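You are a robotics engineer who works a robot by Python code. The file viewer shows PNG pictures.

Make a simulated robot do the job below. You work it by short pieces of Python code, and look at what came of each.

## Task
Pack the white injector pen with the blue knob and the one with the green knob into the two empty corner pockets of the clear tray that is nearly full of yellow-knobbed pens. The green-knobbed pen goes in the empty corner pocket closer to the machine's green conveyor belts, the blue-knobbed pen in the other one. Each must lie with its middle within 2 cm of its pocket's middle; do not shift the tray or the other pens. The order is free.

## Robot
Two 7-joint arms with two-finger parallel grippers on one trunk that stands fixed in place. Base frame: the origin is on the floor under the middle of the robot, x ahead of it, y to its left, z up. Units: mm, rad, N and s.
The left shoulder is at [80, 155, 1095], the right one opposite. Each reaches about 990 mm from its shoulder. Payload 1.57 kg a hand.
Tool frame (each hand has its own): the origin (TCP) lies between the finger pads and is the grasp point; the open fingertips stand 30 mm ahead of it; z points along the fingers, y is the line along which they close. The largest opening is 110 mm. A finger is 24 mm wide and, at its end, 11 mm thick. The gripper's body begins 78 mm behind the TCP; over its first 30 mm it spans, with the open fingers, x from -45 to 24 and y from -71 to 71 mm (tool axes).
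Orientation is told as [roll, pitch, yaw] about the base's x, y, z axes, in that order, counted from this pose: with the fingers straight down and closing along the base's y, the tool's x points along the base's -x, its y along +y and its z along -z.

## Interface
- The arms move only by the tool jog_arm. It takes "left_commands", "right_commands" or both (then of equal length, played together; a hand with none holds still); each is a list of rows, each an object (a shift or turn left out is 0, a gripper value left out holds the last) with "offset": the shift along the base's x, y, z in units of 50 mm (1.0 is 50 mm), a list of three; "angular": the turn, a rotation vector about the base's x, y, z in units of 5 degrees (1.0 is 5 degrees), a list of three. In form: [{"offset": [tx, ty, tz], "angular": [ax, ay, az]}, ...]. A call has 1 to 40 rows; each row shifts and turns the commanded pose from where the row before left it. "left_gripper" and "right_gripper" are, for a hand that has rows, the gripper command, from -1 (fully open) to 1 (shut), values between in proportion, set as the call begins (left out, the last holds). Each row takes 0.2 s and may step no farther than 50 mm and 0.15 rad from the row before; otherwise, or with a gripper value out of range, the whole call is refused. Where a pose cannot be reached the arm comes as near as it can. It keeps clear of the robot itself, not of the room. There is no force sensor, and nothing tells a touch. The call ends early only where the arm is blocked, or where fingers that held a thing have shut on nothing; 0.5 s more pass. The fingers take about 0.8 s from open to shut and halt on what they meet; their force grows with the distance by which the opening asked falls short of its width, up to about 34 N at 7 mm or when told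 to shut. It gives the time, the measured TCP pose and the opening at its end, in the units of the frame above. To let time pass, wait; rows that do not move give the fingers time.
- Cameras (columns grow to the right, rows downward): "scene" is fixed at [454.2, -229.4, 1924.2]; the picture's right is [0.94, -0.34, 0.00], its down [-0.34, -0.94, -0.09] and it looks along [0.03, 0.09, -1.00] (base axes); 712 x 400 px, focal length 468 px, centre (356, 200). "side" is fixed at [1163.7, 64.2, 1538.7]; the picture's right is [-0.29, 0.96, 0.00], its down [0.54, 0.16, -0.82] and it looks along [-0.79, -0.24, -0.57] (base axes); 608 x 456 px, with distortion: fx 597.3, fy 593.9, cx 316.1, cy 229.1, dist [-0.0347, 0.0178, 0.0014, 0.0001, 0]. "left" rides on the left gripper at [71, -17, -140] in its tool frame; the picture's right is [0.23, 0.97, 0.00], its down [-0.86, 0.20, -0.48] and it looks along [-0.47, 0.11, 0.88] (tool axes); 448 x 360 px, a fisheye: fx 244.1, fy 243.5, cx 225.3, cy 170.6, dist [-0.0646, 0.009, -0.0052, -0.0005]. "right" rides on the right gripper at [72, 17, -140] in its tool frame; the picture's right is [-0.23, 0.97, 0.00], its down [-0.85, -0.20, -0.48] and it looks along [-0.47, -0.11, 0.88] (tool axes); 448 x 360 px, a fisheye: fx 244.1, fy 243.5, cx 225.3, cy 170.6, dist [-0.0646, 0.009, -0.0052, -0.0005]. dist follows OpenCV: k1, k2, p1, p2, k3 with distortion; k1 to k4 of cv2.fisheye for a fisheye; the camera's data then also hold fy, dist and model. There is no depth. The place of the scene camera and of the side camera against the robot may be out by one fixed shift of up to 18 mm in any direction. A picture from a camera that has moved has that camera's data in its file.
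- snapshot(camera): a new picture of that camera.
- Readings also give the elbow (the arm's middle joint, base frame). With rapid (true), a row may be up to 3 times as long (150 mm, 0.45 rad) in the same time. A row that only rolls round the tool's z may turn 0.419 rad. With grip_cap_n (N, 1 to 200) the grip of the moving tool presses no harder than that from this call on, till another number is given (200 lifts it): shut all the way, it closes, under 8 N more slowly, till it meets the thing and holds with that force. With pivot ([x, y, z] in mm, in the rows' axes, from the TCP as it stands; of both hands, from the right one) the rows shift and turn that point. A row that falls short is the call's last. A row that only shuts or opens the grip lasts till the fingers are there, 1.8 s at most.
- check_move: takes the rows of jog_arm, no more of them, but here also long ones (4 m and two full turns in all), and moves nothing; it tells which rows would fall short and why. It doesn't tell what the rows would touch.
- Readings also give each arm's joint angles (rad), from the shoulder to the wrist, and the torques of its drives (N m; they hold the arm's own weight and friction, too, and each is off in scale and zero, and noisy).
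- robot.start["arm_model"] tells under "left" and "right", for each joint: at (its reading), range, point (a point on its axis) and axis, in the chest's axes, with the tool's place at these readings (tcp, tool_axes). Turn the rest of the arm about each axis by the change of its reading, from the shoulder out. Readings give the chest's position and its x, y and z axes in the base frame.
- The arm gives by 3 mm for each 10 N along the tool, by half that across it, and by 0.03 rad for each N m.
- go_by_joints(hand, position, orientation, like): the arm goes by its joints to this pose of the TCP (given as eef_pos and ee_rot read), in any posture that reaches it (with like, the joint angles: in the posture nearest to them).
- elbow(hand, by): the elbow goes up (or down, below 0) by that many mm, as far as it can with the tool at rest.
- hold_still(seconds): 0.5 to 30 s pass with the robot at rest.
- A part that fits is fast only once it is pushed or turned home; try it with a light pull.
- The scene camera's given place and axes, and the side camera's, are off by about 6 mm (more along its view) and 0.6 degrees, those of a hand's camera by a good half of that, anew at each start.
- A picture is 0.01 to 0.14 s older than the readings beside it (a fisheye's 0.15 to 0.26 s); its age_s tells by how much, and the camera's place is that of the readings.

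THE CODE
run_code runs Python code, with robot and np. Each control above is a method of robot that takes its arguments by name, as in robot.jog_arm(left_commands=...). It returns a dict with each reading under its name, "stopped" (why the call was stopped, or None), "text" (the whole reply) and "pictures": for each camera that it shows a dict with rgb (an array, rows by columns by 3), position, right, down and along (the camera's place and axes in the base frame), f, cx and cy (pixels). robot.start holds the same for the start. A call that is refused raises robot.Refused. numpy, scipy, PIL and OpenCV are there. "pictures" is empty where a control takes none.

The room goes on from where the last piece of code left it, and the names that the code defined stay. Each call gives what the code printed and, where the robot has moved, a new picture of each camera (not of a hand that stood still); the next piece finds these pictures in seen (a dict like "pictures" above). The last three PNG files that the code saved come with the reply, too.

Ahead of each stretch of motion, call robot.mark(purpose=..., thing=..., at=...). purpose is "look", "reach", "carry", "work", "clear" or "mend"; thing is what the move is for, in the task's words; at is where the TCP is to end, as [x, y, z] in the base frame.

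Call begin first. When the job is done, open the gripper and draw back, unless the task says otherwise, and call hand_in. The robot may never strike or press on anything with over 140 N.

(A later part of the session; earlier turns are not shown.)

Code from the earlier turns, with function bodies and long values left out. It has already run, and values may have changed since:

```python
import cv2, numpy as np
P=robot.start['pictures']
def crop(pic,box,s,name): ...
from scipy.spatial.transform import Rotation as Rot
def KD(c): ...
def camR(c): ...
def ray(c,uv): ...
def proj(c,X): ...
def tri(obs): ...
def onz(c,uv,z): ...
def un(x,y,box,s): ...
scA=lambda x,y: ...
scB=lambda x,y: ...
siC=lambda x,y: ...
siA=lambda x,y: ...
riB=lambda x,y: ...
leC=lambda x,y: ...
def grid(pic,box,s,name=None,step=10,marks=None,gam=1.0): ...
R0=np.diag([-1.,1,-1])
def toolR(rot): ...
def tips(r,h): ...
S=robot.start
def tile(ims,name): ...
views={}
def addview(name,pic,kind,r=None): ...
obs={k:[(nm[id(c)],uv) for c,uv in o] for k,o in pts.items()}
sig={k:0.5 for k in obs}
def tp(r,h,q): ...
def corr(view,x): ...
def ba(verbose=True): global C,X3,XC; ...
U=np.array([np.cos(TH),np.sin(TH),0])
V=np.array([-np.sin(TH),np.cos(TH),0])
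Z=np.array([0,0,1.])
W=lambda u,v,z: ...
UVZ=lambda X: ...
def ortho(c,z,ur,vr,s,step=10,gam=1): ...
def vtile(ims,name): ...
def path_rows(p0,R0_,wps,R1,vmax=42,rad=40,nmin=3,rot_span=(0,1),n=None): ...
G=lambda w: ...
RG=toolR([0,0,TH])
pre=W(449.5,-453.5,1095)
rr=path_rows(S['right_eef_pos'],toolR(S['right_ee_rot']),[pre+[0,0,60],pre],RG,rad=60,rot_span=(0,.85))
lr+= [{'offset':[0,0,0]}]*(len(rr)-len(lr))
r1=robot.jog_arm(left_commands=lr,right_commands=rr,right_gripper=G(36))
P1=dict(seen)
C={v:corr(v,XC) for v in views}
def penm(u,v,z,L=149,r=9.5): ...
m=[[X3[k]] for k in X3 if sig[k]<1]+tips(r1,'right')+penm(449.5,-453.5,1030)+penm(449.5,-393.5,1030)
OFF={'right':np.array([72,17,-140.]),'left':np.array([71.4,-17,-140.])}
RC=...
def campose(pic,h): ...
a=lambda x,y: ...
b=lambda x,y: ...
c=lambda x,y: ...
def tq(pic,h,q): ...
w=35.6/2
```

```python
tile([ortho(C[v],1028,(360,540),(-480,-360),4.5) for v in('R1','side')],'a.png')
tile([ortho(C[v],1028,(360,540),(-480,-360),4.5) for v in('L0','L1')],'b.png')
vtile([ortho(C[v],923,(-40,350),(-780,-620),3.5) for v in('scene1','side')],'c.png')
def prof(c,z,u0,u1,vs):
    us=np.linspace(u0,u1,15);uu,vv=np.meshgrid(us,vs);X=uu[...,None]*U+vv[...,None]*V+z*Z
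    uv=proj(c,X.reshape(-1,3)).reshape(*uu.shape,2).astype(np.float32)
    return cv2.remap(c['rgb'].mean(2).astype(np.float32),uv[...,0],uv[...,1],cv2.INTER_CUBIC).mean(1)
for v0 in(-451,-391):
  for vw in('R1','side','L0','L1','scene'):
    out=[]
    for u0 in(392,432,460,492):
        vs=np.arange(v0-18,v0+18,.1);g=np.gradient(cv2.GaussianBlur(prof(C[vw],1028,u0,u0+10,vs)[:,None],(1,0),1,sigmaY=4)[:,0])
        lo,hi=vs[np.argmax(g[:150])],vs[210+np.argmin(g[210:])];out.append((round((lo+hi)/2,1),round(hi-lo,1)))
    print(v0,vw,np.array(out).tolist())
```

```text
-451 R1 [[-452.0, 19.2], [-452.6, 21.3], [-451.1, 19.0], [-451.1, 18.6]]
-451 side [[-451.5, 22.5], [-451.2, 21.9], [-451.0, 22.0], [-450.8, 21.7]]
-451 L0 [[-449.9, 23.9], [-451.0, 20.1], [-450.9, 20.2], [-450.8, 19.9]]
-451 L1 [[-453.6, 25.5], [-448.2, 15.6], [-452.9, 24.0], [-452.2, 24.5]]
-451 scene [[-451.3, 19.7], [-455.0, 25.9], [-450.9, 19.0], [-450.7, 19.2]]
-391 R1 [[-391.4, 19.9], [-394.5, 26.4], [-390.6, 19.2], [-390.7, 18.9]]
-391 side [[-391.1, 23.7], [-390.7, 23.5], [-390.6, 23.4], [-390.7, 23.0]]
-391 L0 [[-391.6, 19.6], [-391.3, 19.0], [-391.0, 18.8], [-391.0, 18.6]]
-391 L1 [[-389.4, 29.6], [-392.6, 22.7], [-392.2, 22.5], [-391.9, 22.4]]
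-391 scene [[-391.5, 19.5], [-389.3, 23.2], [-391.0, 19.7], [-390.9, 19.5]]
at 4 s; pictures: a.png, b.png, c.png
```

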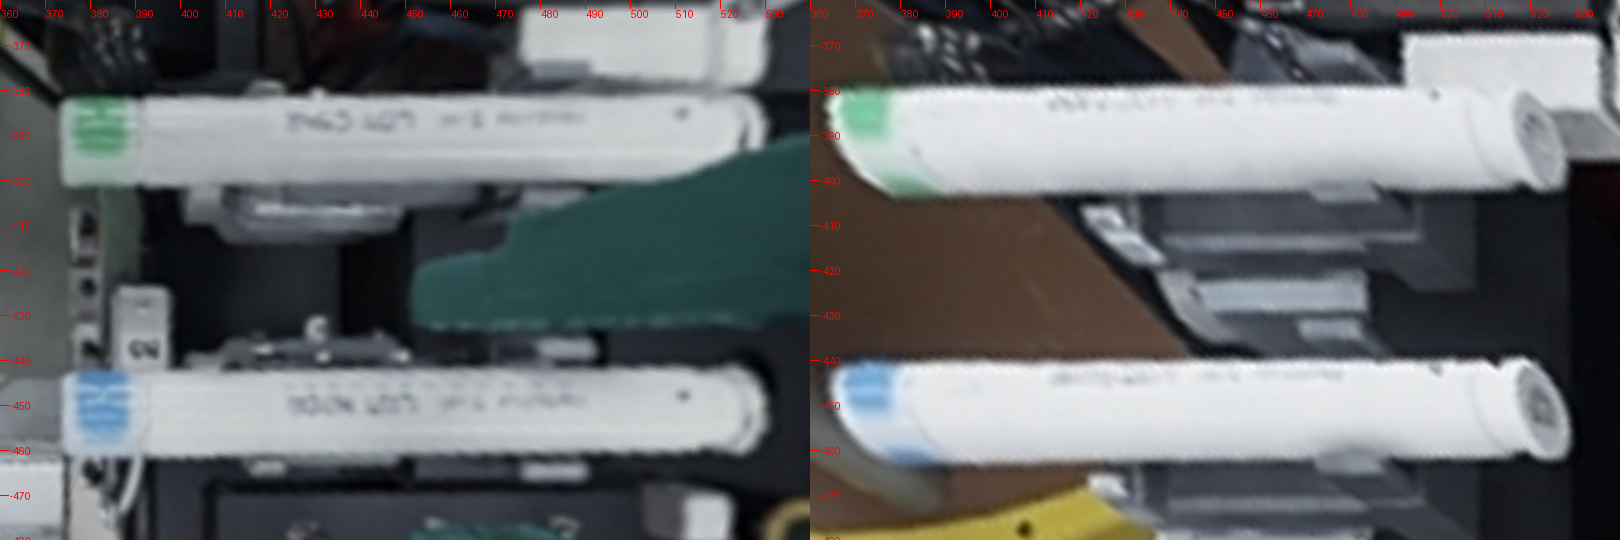

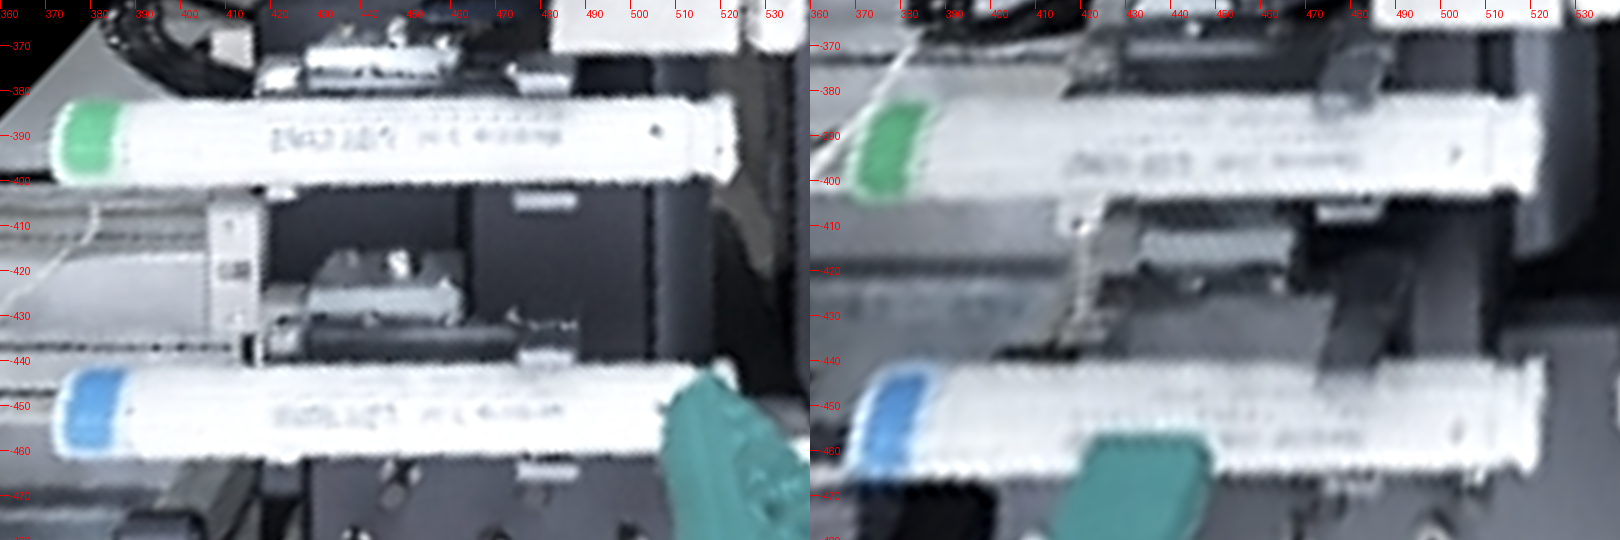

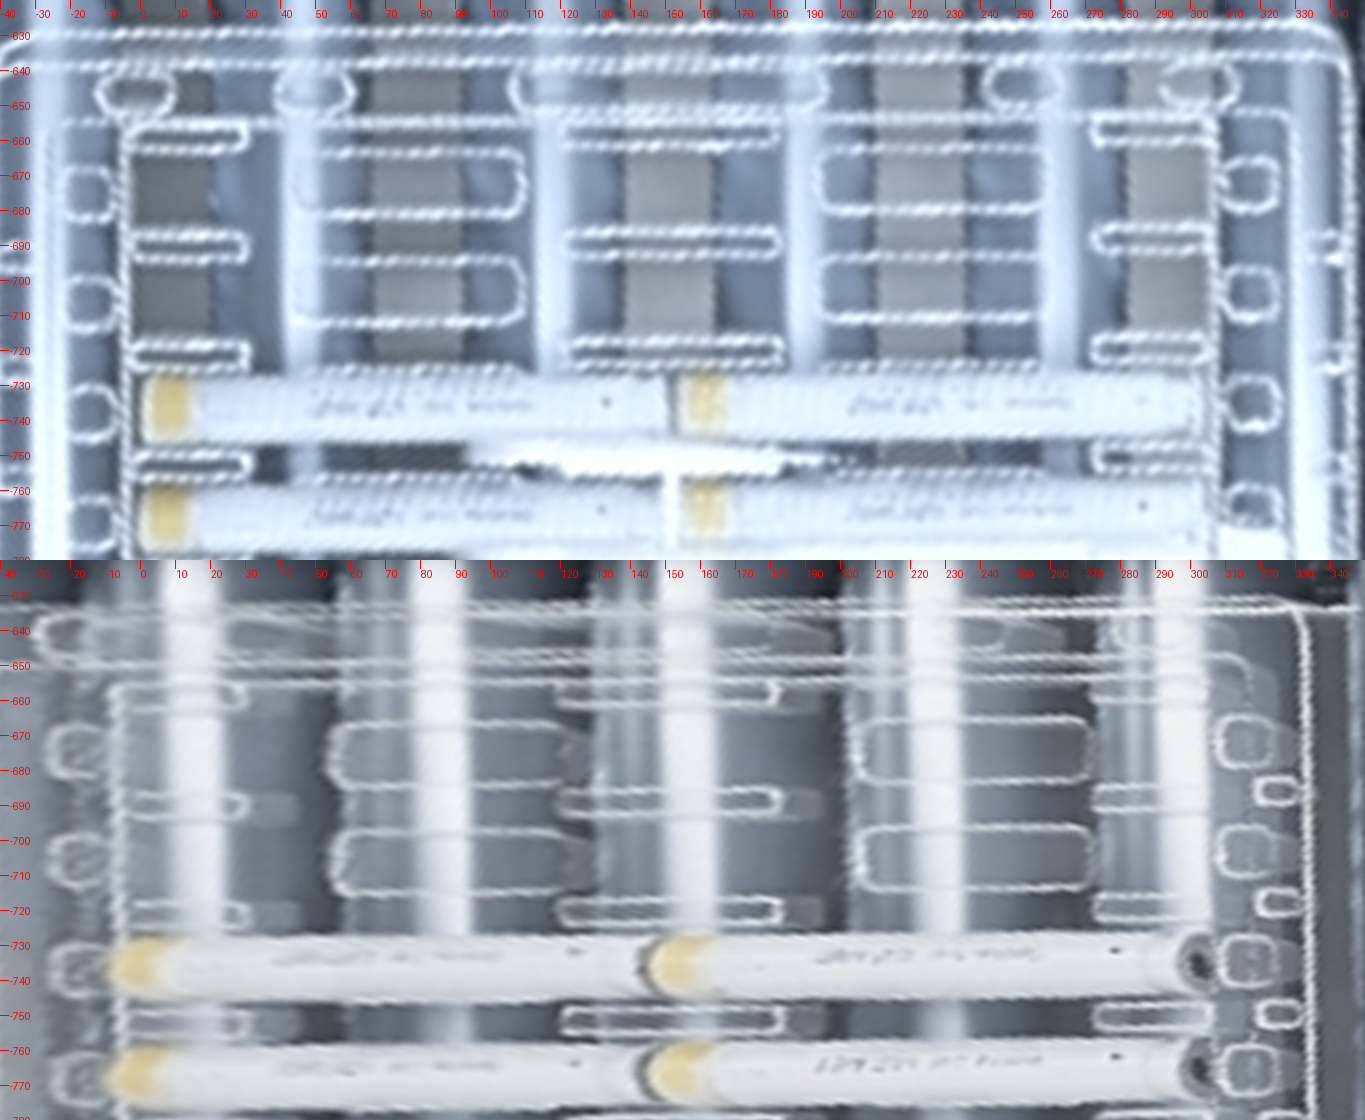

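```python
PB=W(448,-451.2,1028.5);PG=W(448,-391.1,1028.5);cur=W(449.3,-451.5,1095.3);curR=RG.copy()
TH=np.radians(45.0); U=np.array([np.cos(TH),np.sin(TH),0]); V=np.array([-np.sin(TH),np.cos(TH),0]); RG=toolR([0,0,TH])
def go(wps,R1=None,grip=None,**k):
    global cur,curR
    R1=curR if R1 is None else R1
    rows=path_rows(cur,curR,wps,R1,**k)
    kw={} if grip is None else {'right_gripper':grip}
    r=robot.jog_arm(right_commands=rows,**kw)
    cur=np.array(wps[-1],float);curR=R1
    print(len(rows),r['stopped'],'aim',UVZ(cur),'read',UVZ(np.array(r['right_eef_pos'])),r['right_ee_rot'],r['right_gripper_width'],r['right_joint torques'])
    return r
r2=go([PB+[0,0,24]],RG,vmax=18)
r3=robot.jog_arm(right_commands=[{'offset':[0,0,0]}],right_gripper=1,grip_cap_n=15)
print(r3['text'])
```

```text
4 None aim [ 444.839 -454.317 1052.5  ] read [ 443.851 -455.872 1052.9  ] [0.002, -0.001, 0.785] 35.4 [-3.74, -21.15, 2.81, -6.94, 0.0, -0.11, -0.05]
time: 7.1
left_eef_pos: [588.7, 292.6, 1199.7]
left_ee_rot: [-0.001, 0.002, -0.001]
left_gripper_width: 109.9
left_joint angles: [0.106, 0.321, -0.066, 1.34, -0.138, 1.452, -0.155]
left_joint torques: [-3.8, -17.54, 2.23, -6.83, 0.03, 0.0, 0.05]
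left_elbow: [237.4, 230.8, 1446.9]
right_eef_pos: [635.8, -8.6, 1053.2]
right_ee_rot: [-0.002, 0.003, 0.786]
right_gripper_width: 17.7
right_joint angles: [-0.15, 0.607, 0.248, 1.449, -0.321, 1.175, -0.291]
right_joint torques: [-3.7, -21.28, 3.29, -7.54, 0.12, 0.06, -0.09]
right_elbow: [330.0, -155.1, 1398.1]
right joints allow a turn about the tool's z of: [4.189, -3.142]
chest position: [84.2, 1.1, 1095.0]
chest axes: [[1.0, 0.0, -0.0035], [0.0, 1.0, -0.0006], [0.0035, 0.0006, 1.0]]
at 7 s; pictures: scene, right, side
```

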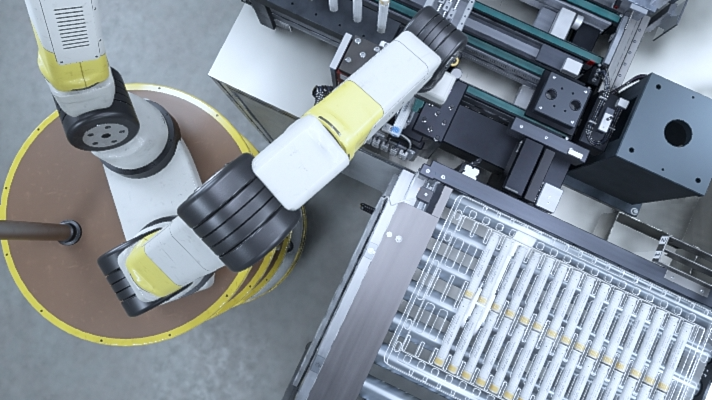

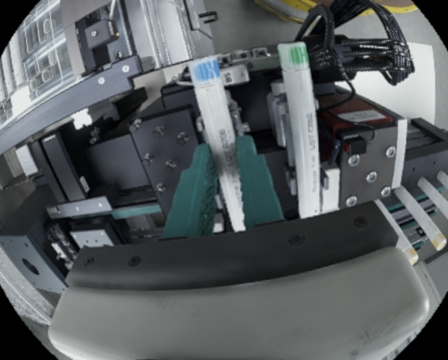

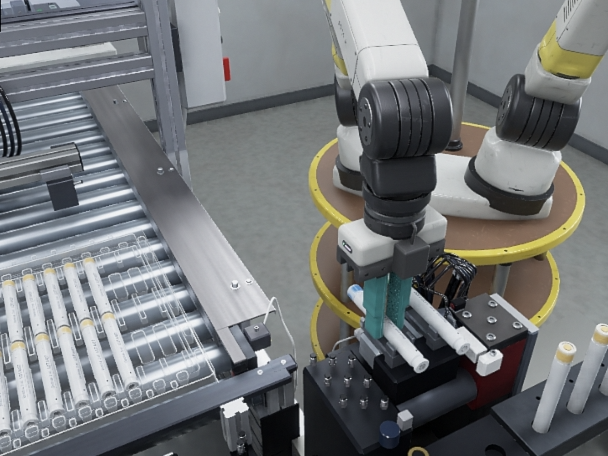

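```python
P3=dict(seen)
addview('R3',P3['right'],'right',r3)
C={v:corr(v,XC) for v in views}
fix=lambda pic,k:corr((pic,k,None,None),XC)
m=[[X3[k]] for k in X3 if sig[k]<1]+tips(r3,'right')+penm(*UVZ(PB))+penm(*UVZ(PG))
grid(C['R3'],(90,10,400,240),4,'a.png',marks=m)
grid(fix(P3['side'],'side'),(335,260,505,390),7,'b.png',marks=m)
vtile([ortho(C[v],923,(-40,350),(-760,-620),3.5) for v in('scene1','side')],'c.png')
for vw in('scene1','side'):
    for u0,u1 in((0,18),(122,142),(152,172),(274,292)):
        vs=np.arange(-728,-628,.1);p=prof(C[vw],923,u0,u1,vs)
        from scipy.signal import find_peaks
        print(vw,u0,vs[find_peaks(p,prominence=6)[0]].round(1))
    for v0 in(-675,-690,-706):
        us=np.arange(-40,345,.1);uu,vv=np.meshgrid(us,np.linspace(v0-1.5,v0+1.5,5));X=uu[...,None]*U+vv[...,None]*V+923*Z
        uv=proj(C[vw],X.reshape(-1,3)).reshape(*uu.shape,2).astype(np.float32)
        p=cv2.remap(C[vw]['rgb'].mean(2).astype(np.float32),uv[...,0],uv[...,1],cv2.INTER_CUBIC).mean(0)
        print(vw,v0,us[find_peaks(p,prominence=15)[0]].round(1))
```

```text
scene1 0 [-725.2 -718.6 -701.9 -693.9 -687.2 -676.7 -662.8 -655.5 -638.3 -629.5]
scene1 122 [-724.8 -718.3 -705.9 -693.6 -687.1 -673.5 -662.5 -655.3 -638.4 -629.1]
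scene1 152 [-724.8 -718.3 -703.6 -693.6 -687.1 -662.5 -655.3 -638.8 -629.1]
scene1 274 [-724.7 -718.1 -693.4 -686.8 -662.3 -655.1 -637.7 -629.1]
scene1 -675 [-33.3 -27.9  -9.4  21.   38.   84.5 104.4 111.2 136.3 182.8 208.  255.4
 279.6 305.1 319.4 325.9 340.5]
scene1 -690 [-33.6 -28.2  -8.5  11.7  24.9  38.8  78.2 110.9 152.2 177.4 182.9 207.6
 254.6 268.  300.7 325.9 339.7]
scene1 -706 [-33.8 -27.9  -9.4  12.7  37.9  84.9 104.1 110.4 156.7 182.8 208.3 255.7
 279.4 302.7 319.5 326.  340.7]
side 0 [-724.3 -717.8 -697.5 -692.8 -666.9 -661.8 -654.3 -649.5 -640.5]
side 122 [-724.6 -718.1 -704.9 -693.4 -686.8 -682.4 -662.1 -655.5 -649.7 -636. ]
side 152 [-724.6 -718.  -693.3 -686.7 -662.  -655.3 -649.7 -647.  -636.3 -633.3]
side 274 [-724.4 -717.9 -693.1 -686.5 -666.6 -661.8 -654.9 -649.2 -636.6 -632.8]
side -675 [-29.5 -11.6  13.1  51.5  85.1 117.1 127.4 135.8 152.5 199.9 207.7 224.2
 279.2 295.9 303.5 318.3 328.4 342.7]
side -690 [-22.1 -11.4  14.5  24.5  55.5  85.5 116.3 126.9 154.9 177.1 207.5 225.8
 294.9 314.9 328.5 342.7]
side -706 [-29.1 -11.2  15.   52.1  85.8 127.5 156.2 200.6 226.4 271.3 296.4 303.8
 318.6 328.5 342.9]
at 7 s; pictures: a.png, b.png, c.png
```

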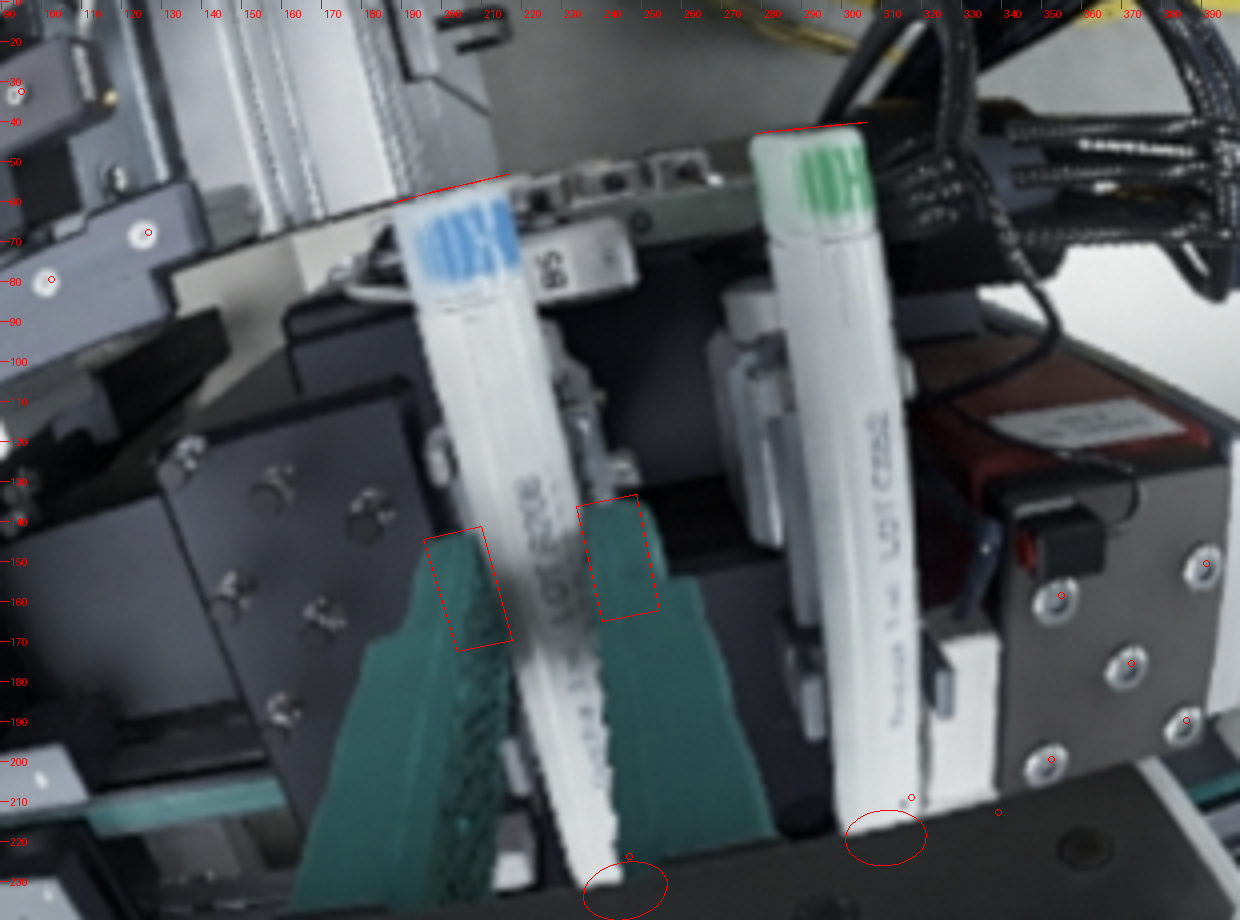

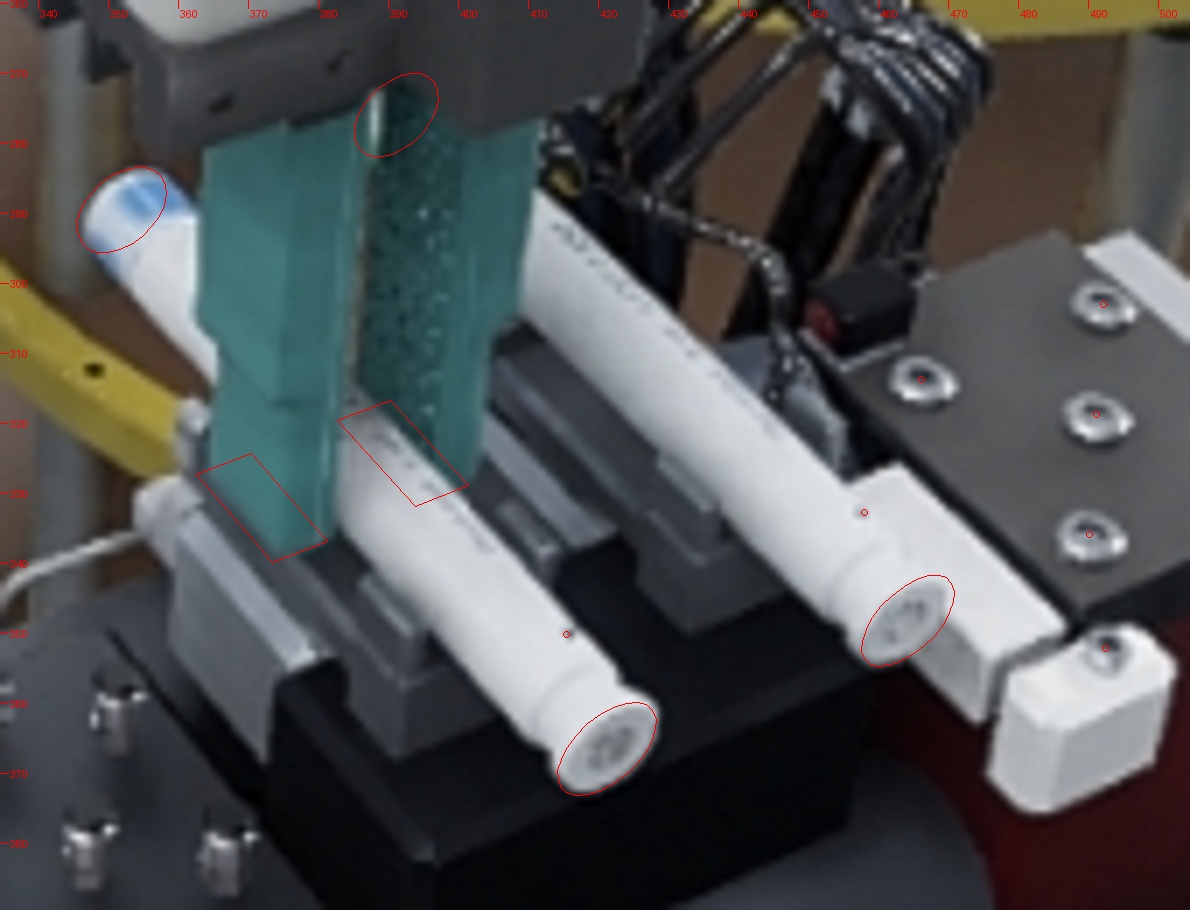

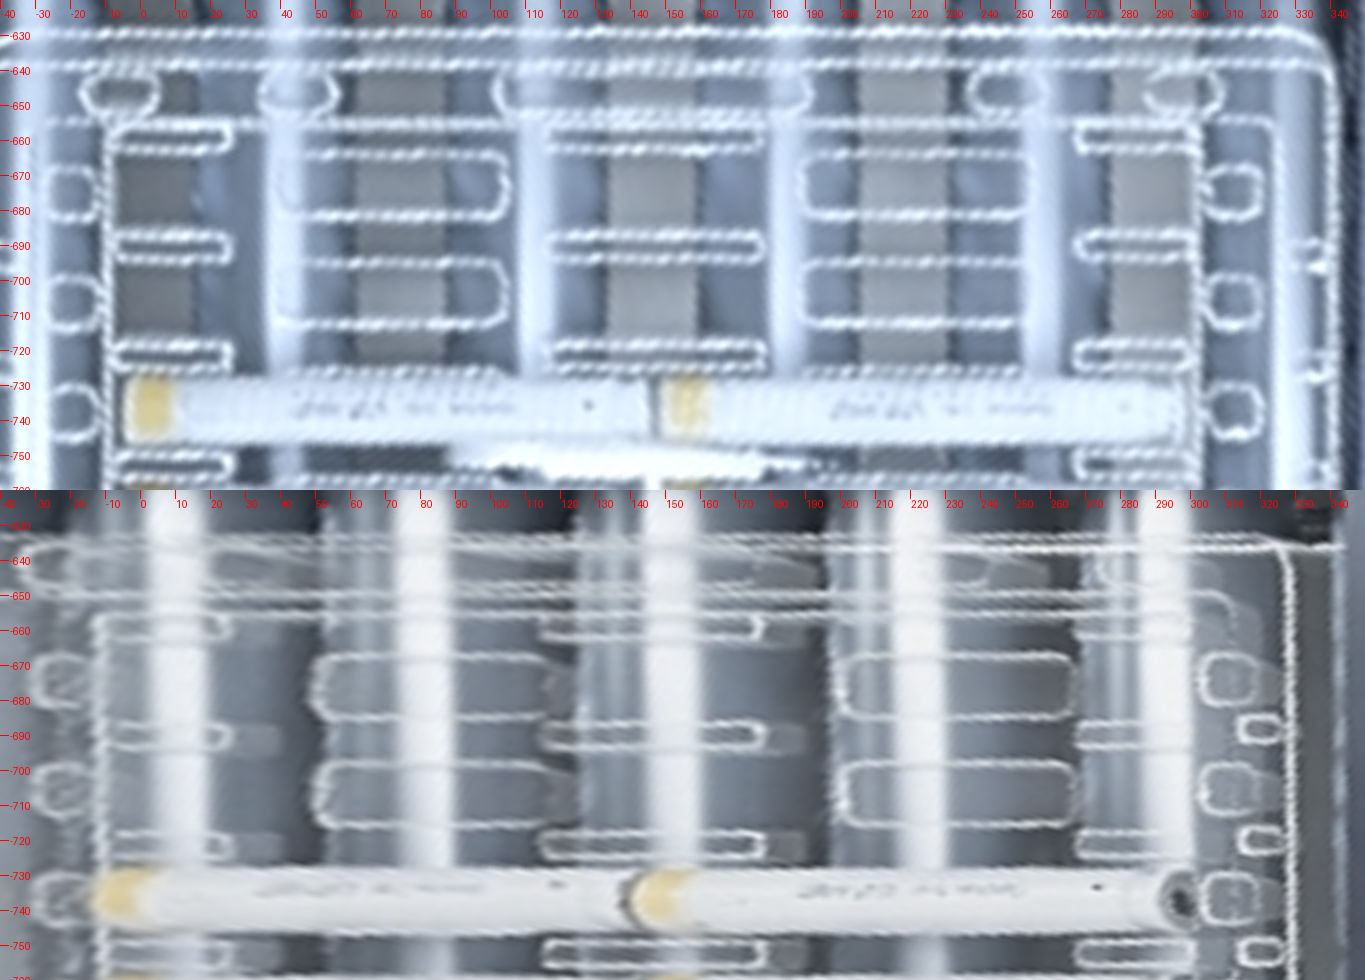

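```python
RT=Rot.from_rotvec(U*np.radians(14)).as_matrix()@RG
tcp_for=lambda pen:pen-24*RT[:,2]
hov=tcp_for(W(69,-674.6,948))
wps=[cur+[0,0,62],hov+[0,0,110],hov]
print(robot.check_move(right_commands=path_rows(cur,curR,wps,RT,rad=[35,80],rot_span=(.15,.85))+[{'offset':[0,0,-.5]}])['text'])
robot.mark(purpose='carry',thing='white injector pen with the blue knob',at=tcp_for(W(69,-674.6,927.5)).tolist())
r4=go(wps,RT,rad=[35,80],rot_span=(.15,.85))
```

```text
every row is in reach
21 None aim [  69.    -680.406  971.287] read [  67.741 -681.227  973.3  ] [0.241, 0.003, 0.79] 17.6 [-3.64, -22.91, 2.09, -6.43, 0.1, 0.25, -0.03]
at 12 s; pictures: scene, right, side
```

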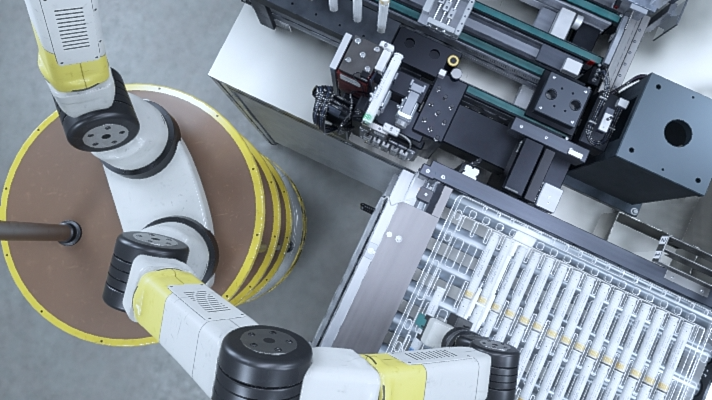

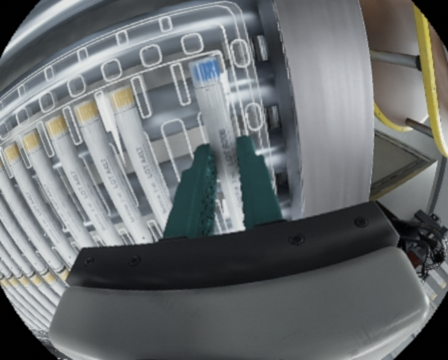

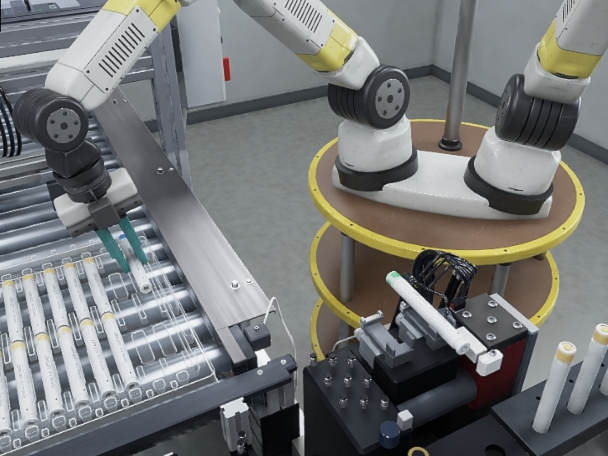

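```python
P4=dict(seen);print(r4['right_elbow'])
addview('R4',P4['right'],'right',r4);C['R4']=corr('R4',XC)
p,R=campose(P4['right'],'right');print(UVZ(p),Rot.from_matrix(R@R0).as_euler('xyz'))
def rect(u0,u1,v0,v1,z):
    c=[(u0,v0),(u1,v0),(u1,v1),(u0,v1),(u0,v0)]
    return [W(*(np.array(a)*(1-t)+np.array(b)*t),z) for a,b in zip(c,c[1:]) for t in np.linspace(0,1,6)]
ribs=[rect(u0,u1,v-3.3,v+3.3,923) for u0,u1 in((-8,24.8),(115.5,177.3),(267.5,300.5)) for v in(-658.9,-690.2,-721.4,-752.6)]
pen=UVZ(p+24*R[:,2]);print(pen)
m=ribs+penm(*pen)+tips(r4,'right')
grid(C['R4'],(70,0,300,240),5,'a.png',marks=m)
sd=fix(P4['side'],'side')
grid(sd,(70,215,200,345),8,'b.png',marks=m)
tile([ortho(C['R4'],923,(-40,130),(-780,-620),4.5),ortho(sd,949,(-40,160),(-740,-620),4.5)],'c.png')
```

```text
[285.7, -341.5, 1374.4]
[  67.713 -680.84   973.85 ] [0.243 0.005 0.79 ]
[  67.563 -675.057  950.558]
at 12 s; pictures: a.png, b.png, c.png
```

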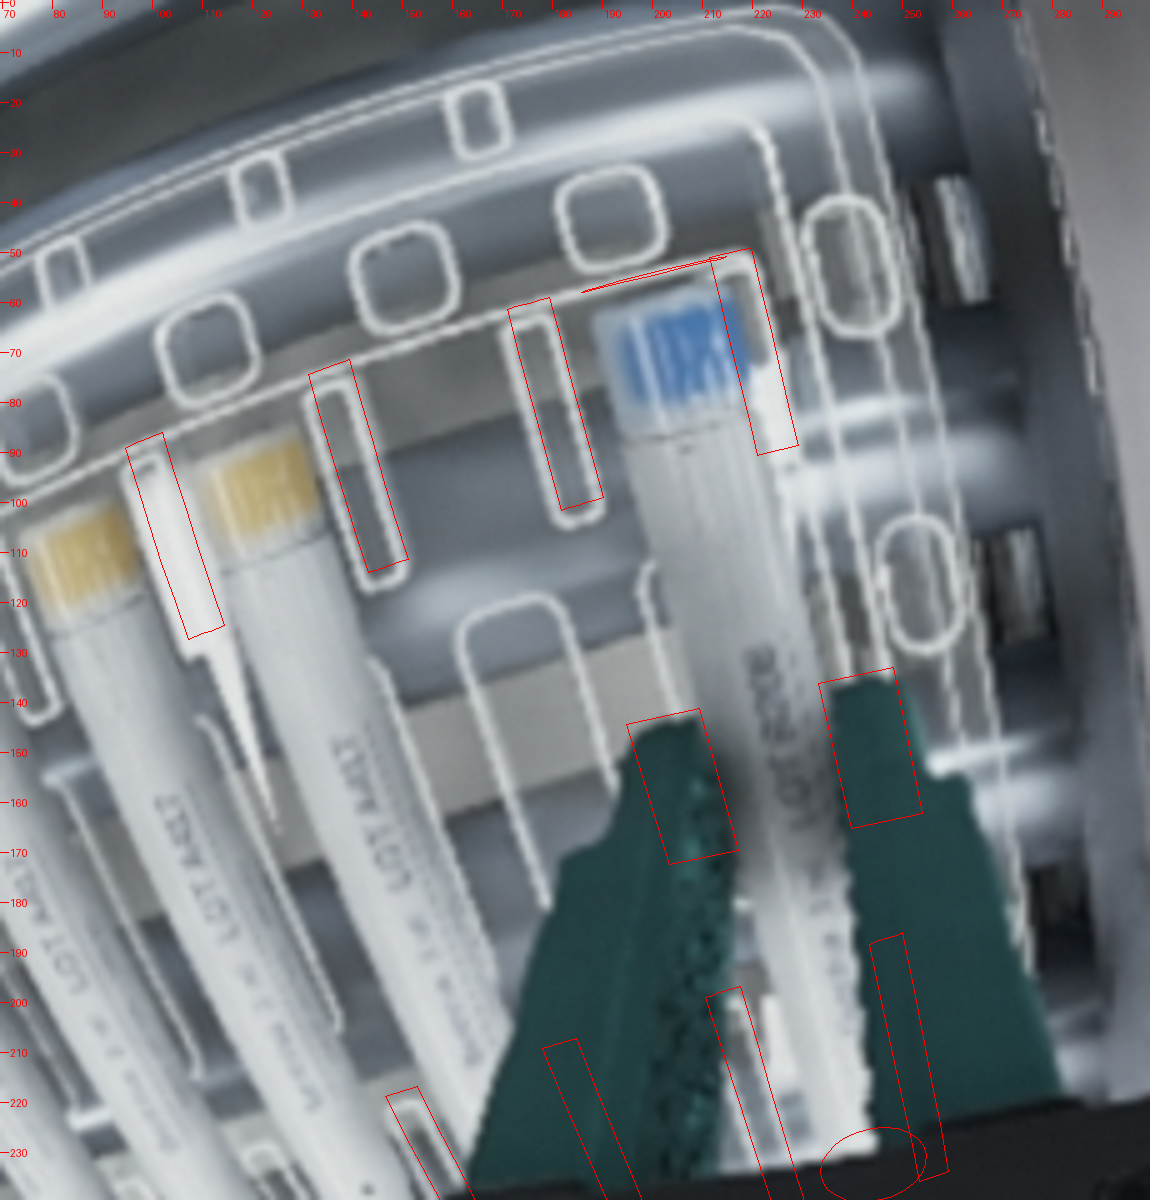

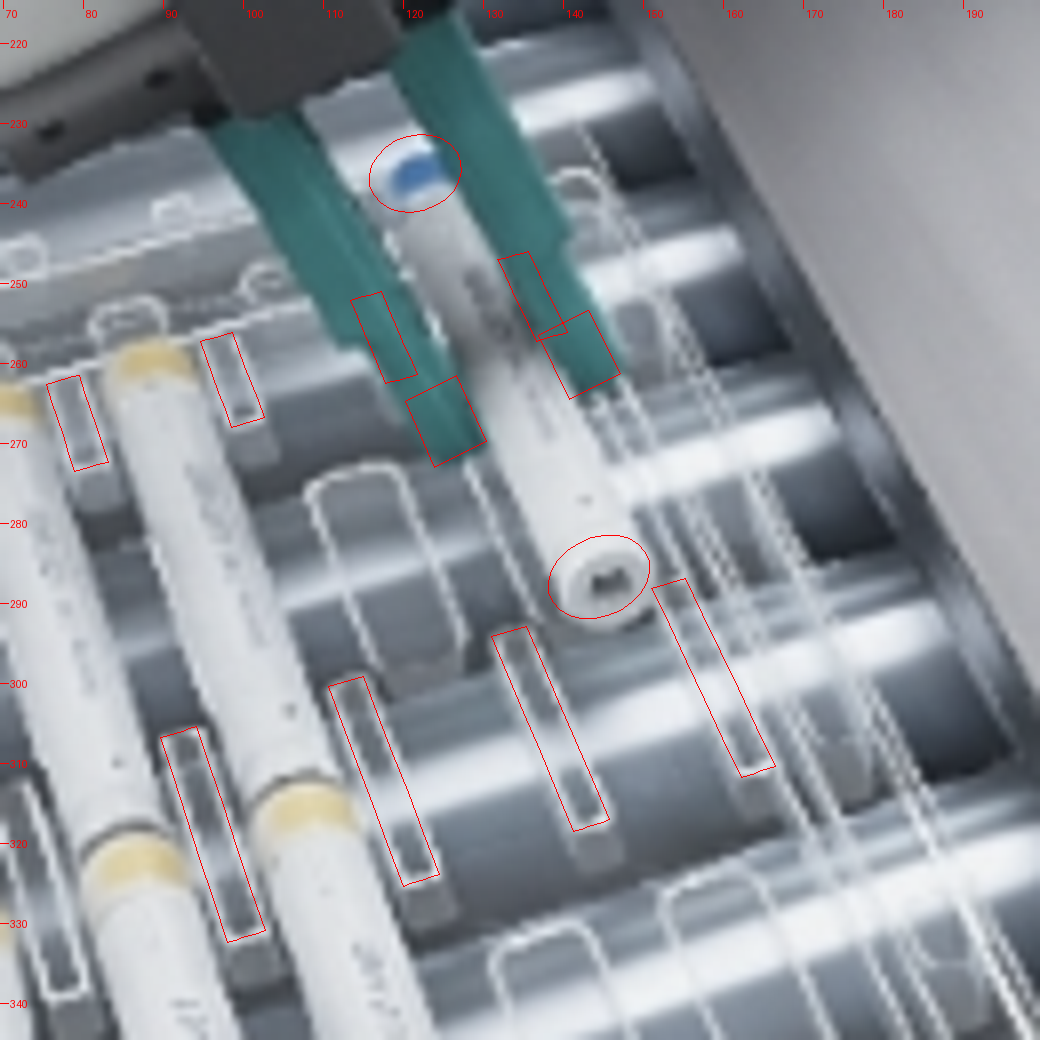

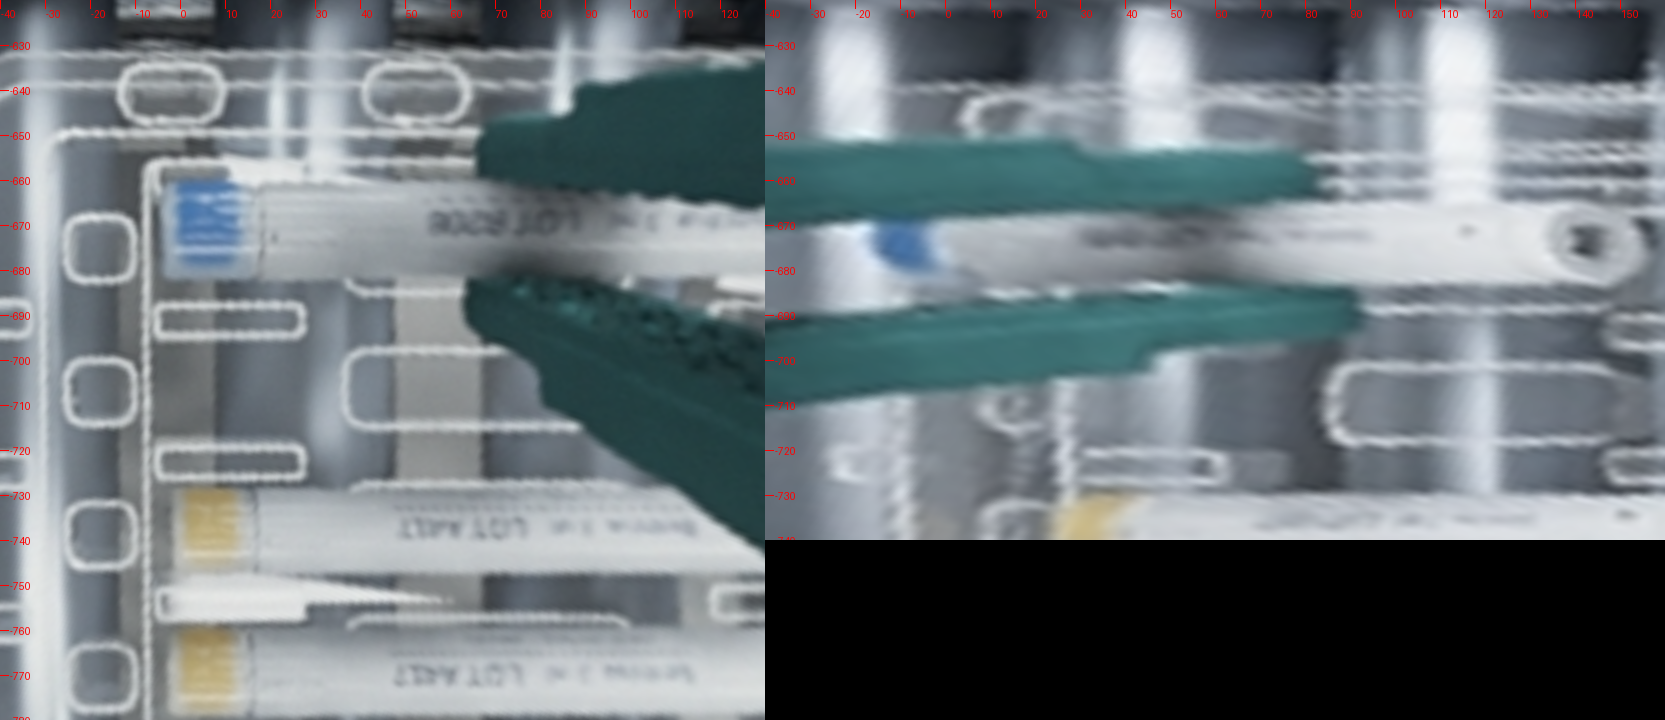

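```python
R4c=dict(C['R4']);R4c['position']=R4c['position']+W(-2.3,.8,0)
for z in(923,930,937):
    print('z',z)
    for n,cam,(u0,u1) in(('R4',R4c,(-28,-22)),('R4',R4c,(8,14)),('R4',R4c,(50,58)),('side',C['side'],(40,70)),('side',C['side'],(240,270)),('scene',C['scene1'],(62,85)),('scene',C['scene1'],(305,318)),('R0',C['R0'],(60,90))):
        vs=np.arange(-728,-622,.1);p_=prof(cam,z,u0,u1,vs);print(' ',n,u0,vs[find_peaks(p_,prominence=6)[0]].round(1))
tile([ortho(c_,937,(-50,100),(-720,-610),3.6) for c_ in(R4c,C['side'],C['scene1'])],'a.png')
for n,cam,rs in(('R4',R4c,[(18,28),(35,45)]),('side',sd,[(95,105),(120,130)])):
    for u0,u1 in rs:
        vs=np.arange(-690,-660,.1);g=np.gradient(cv2.GaussianBlur(prof(cam,950,u0,u1,vs)[:,None],(1,0),1,sigmaY=4)[:,0])
        print(n,u0,vs[find_peaks(abs(g),prominence=.5)[0]].round(1))
```

```text
z 923
  R4 -28 [-712.8 -708.2 -699.6 -681.1 -667.8 -648.6 -637.9 -631.4]
  R4 8 [-725.2 -718.5 -693.7 -687.  -674.5 -668.9 -665.8 -662.8 -655.7 -648.7
 -637.9 -631.4]
  R4 50 [-726.7 -713.7 -696.9 -684.2 -672.5 -661.8 -655.2 -648.6 -645.7 -637.9
 -633.8]
  side 40 [-715.3 -698.3 -684.8 -667.6 -655.6 -649.7 -636.6 -633.5]
  side 240 [-715.3 -698.1 -692.8 -684.5 -667.3 -655.3 -649.6 -636.8 -633.2]
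  scene 62 [-712.5 -695.  -681.5 -664.  -655.3 -647.6 -638.1 -629.3]
  scene 305 [-720.  -712.4 -699.4 -681.2 -674.3 -668.5 -654.  -637.8 -629.1]
  R0 60 [-708.4 -691.2 -678.1 -657.8 -643.9 -625.9]
z 930
  R4 -28 [-712.1 -707.8 -699.6 -681.6 -668.9 -650.5 -640.1 -633.8]
  R4 8 [-724.1 -717.7 -693.8 -687.4 -675.3 -669.8 -667.  -664.2 -657.4 -650.5
 -640.1 -633.8]
  R4 50 [-725.5 -713.1 -696.9 -684.6 -673.5 -663.  -656.7 -650.4 -647.4 -640.1
 -636.4 -633.8 -624.5]
  side 40 [-720.3 -715.7 -692.  -669.1 -656.9 -651.1 -638.2 -635.2]
  side 240 [-716.  -698.9 -685.7 -668.5 -656.7 -651.  -638.3 -634.9]
  scene 62 [-710.7 -693.5 -680.  -662.7 -654.  -646.2 -637.  -628.3]
  scene 305 [-718.3 -710.8 -697.9 -679.7 -673.2 -667.1 -652.8 -636.7 -628.1]
  R0 60 [-704.2 -687.1 -674.4 -654.4 -640.7]
z 937
  R4 -28 [-711.5 -707.3 -699.6 -682.2 -670.1 -652.3 -642.4 -636.3]
  R4 8 [-723.  -716.9 -693.9 -687.8 -676.2 -670.8 -668.2 -665.6 -661.4 -652.4
 -642.4 -636.3]
  R4 50 [-724.4 -712.5 -697.  -685.  -674.4 -667.2 -664.4 -658.3 -652.2 -648.9
 -642.1 -639.  -636.3 -627.4]
  side 40 [-720.3 -704.7 -689.9 -682.7 -658.3 -652.6 -639.7]
  side 240 [-716.7 -699.7 -686.7 -669.7 -658.  -652.3 -639.8 -636.5]
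  scene 62 [-709.1 -691.9 -678.6 -661.4 -652.8 -635.8 -627.2]
  scene 305 [-727.1 -709.1 -696.3 -678.3 -665.7 -651.6 -635.6 -627. ]
  R0 60 [-699.9 -683.3 -670.7 -651.  -637.5]
R4 18 [-687.8 -683.7 -676.  -670.9 -668.5 -667.  -665.2 -663.5 -662.  -660.7]
R4 35 [-686.9 -685.2 -682.4 -670.7 -664.9 -662.  -660.6]
side 95 [-689.5 -687.8 -683.4 -664.7 -661.9]
side 120 [-689.5 -687.9 -683.3 -664.7 -661.6]
at 12 s; pictures: a.png
```

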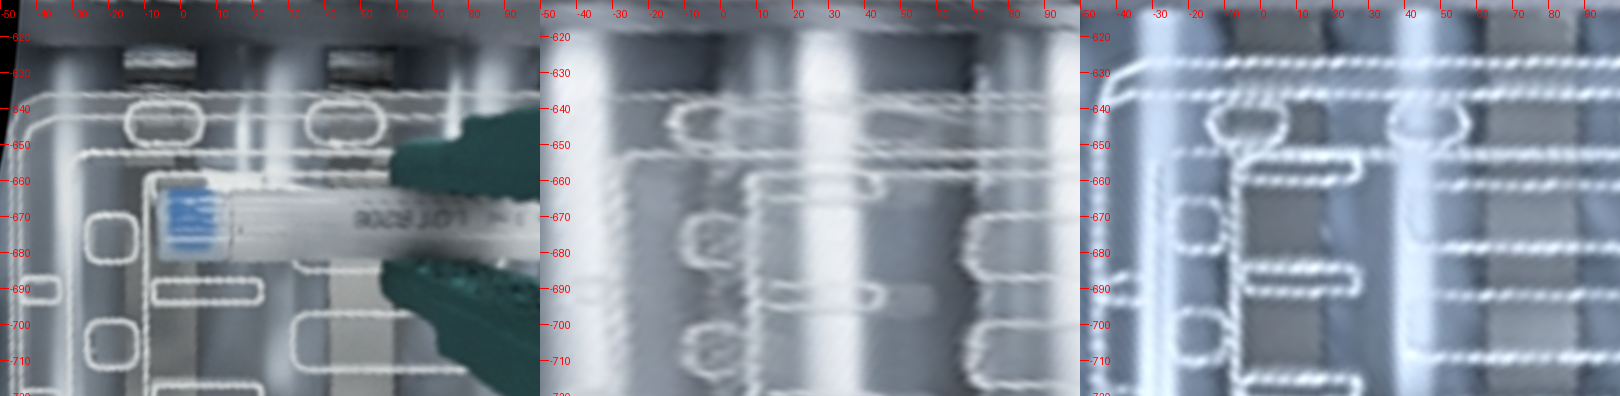

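```python
cur=W(67.9,-680.0,973.5);curR=Rot.from_rotvec([0,0,.003]).as_matrix()@Rot.from_rotvec(V*.003).as_matrix()@RT
r5=go([tcp_for(W(69,-677,926.8))],RT,vmax=10)
sd=fix(robot.snapshot(camera='side')['pictures']['side'],'side');pic=robot.snapshot(camera='right')['pictures']['right']
addview('R5',pic,'right',r5);C['R5']=corr('R5',XC)
m=ribs+penm(69,-677,926.8)
grid(C['R5'],(70,0,300,240),5,'a.png')
grid(sd,(70,215,200,345),8,'b.png',marks=m)
```

```text
4 None aim [  69.    -682.806  950.087] read [  70.994 -683.065  949.8  ] [0.252, -0.003, 0.784] 17.6 [-3.04, -23.38, 1.75, -7.21, -0.14, -0.54, 0.01]
at 13 s; pictures: scene, right, side, a.png, b.png
```

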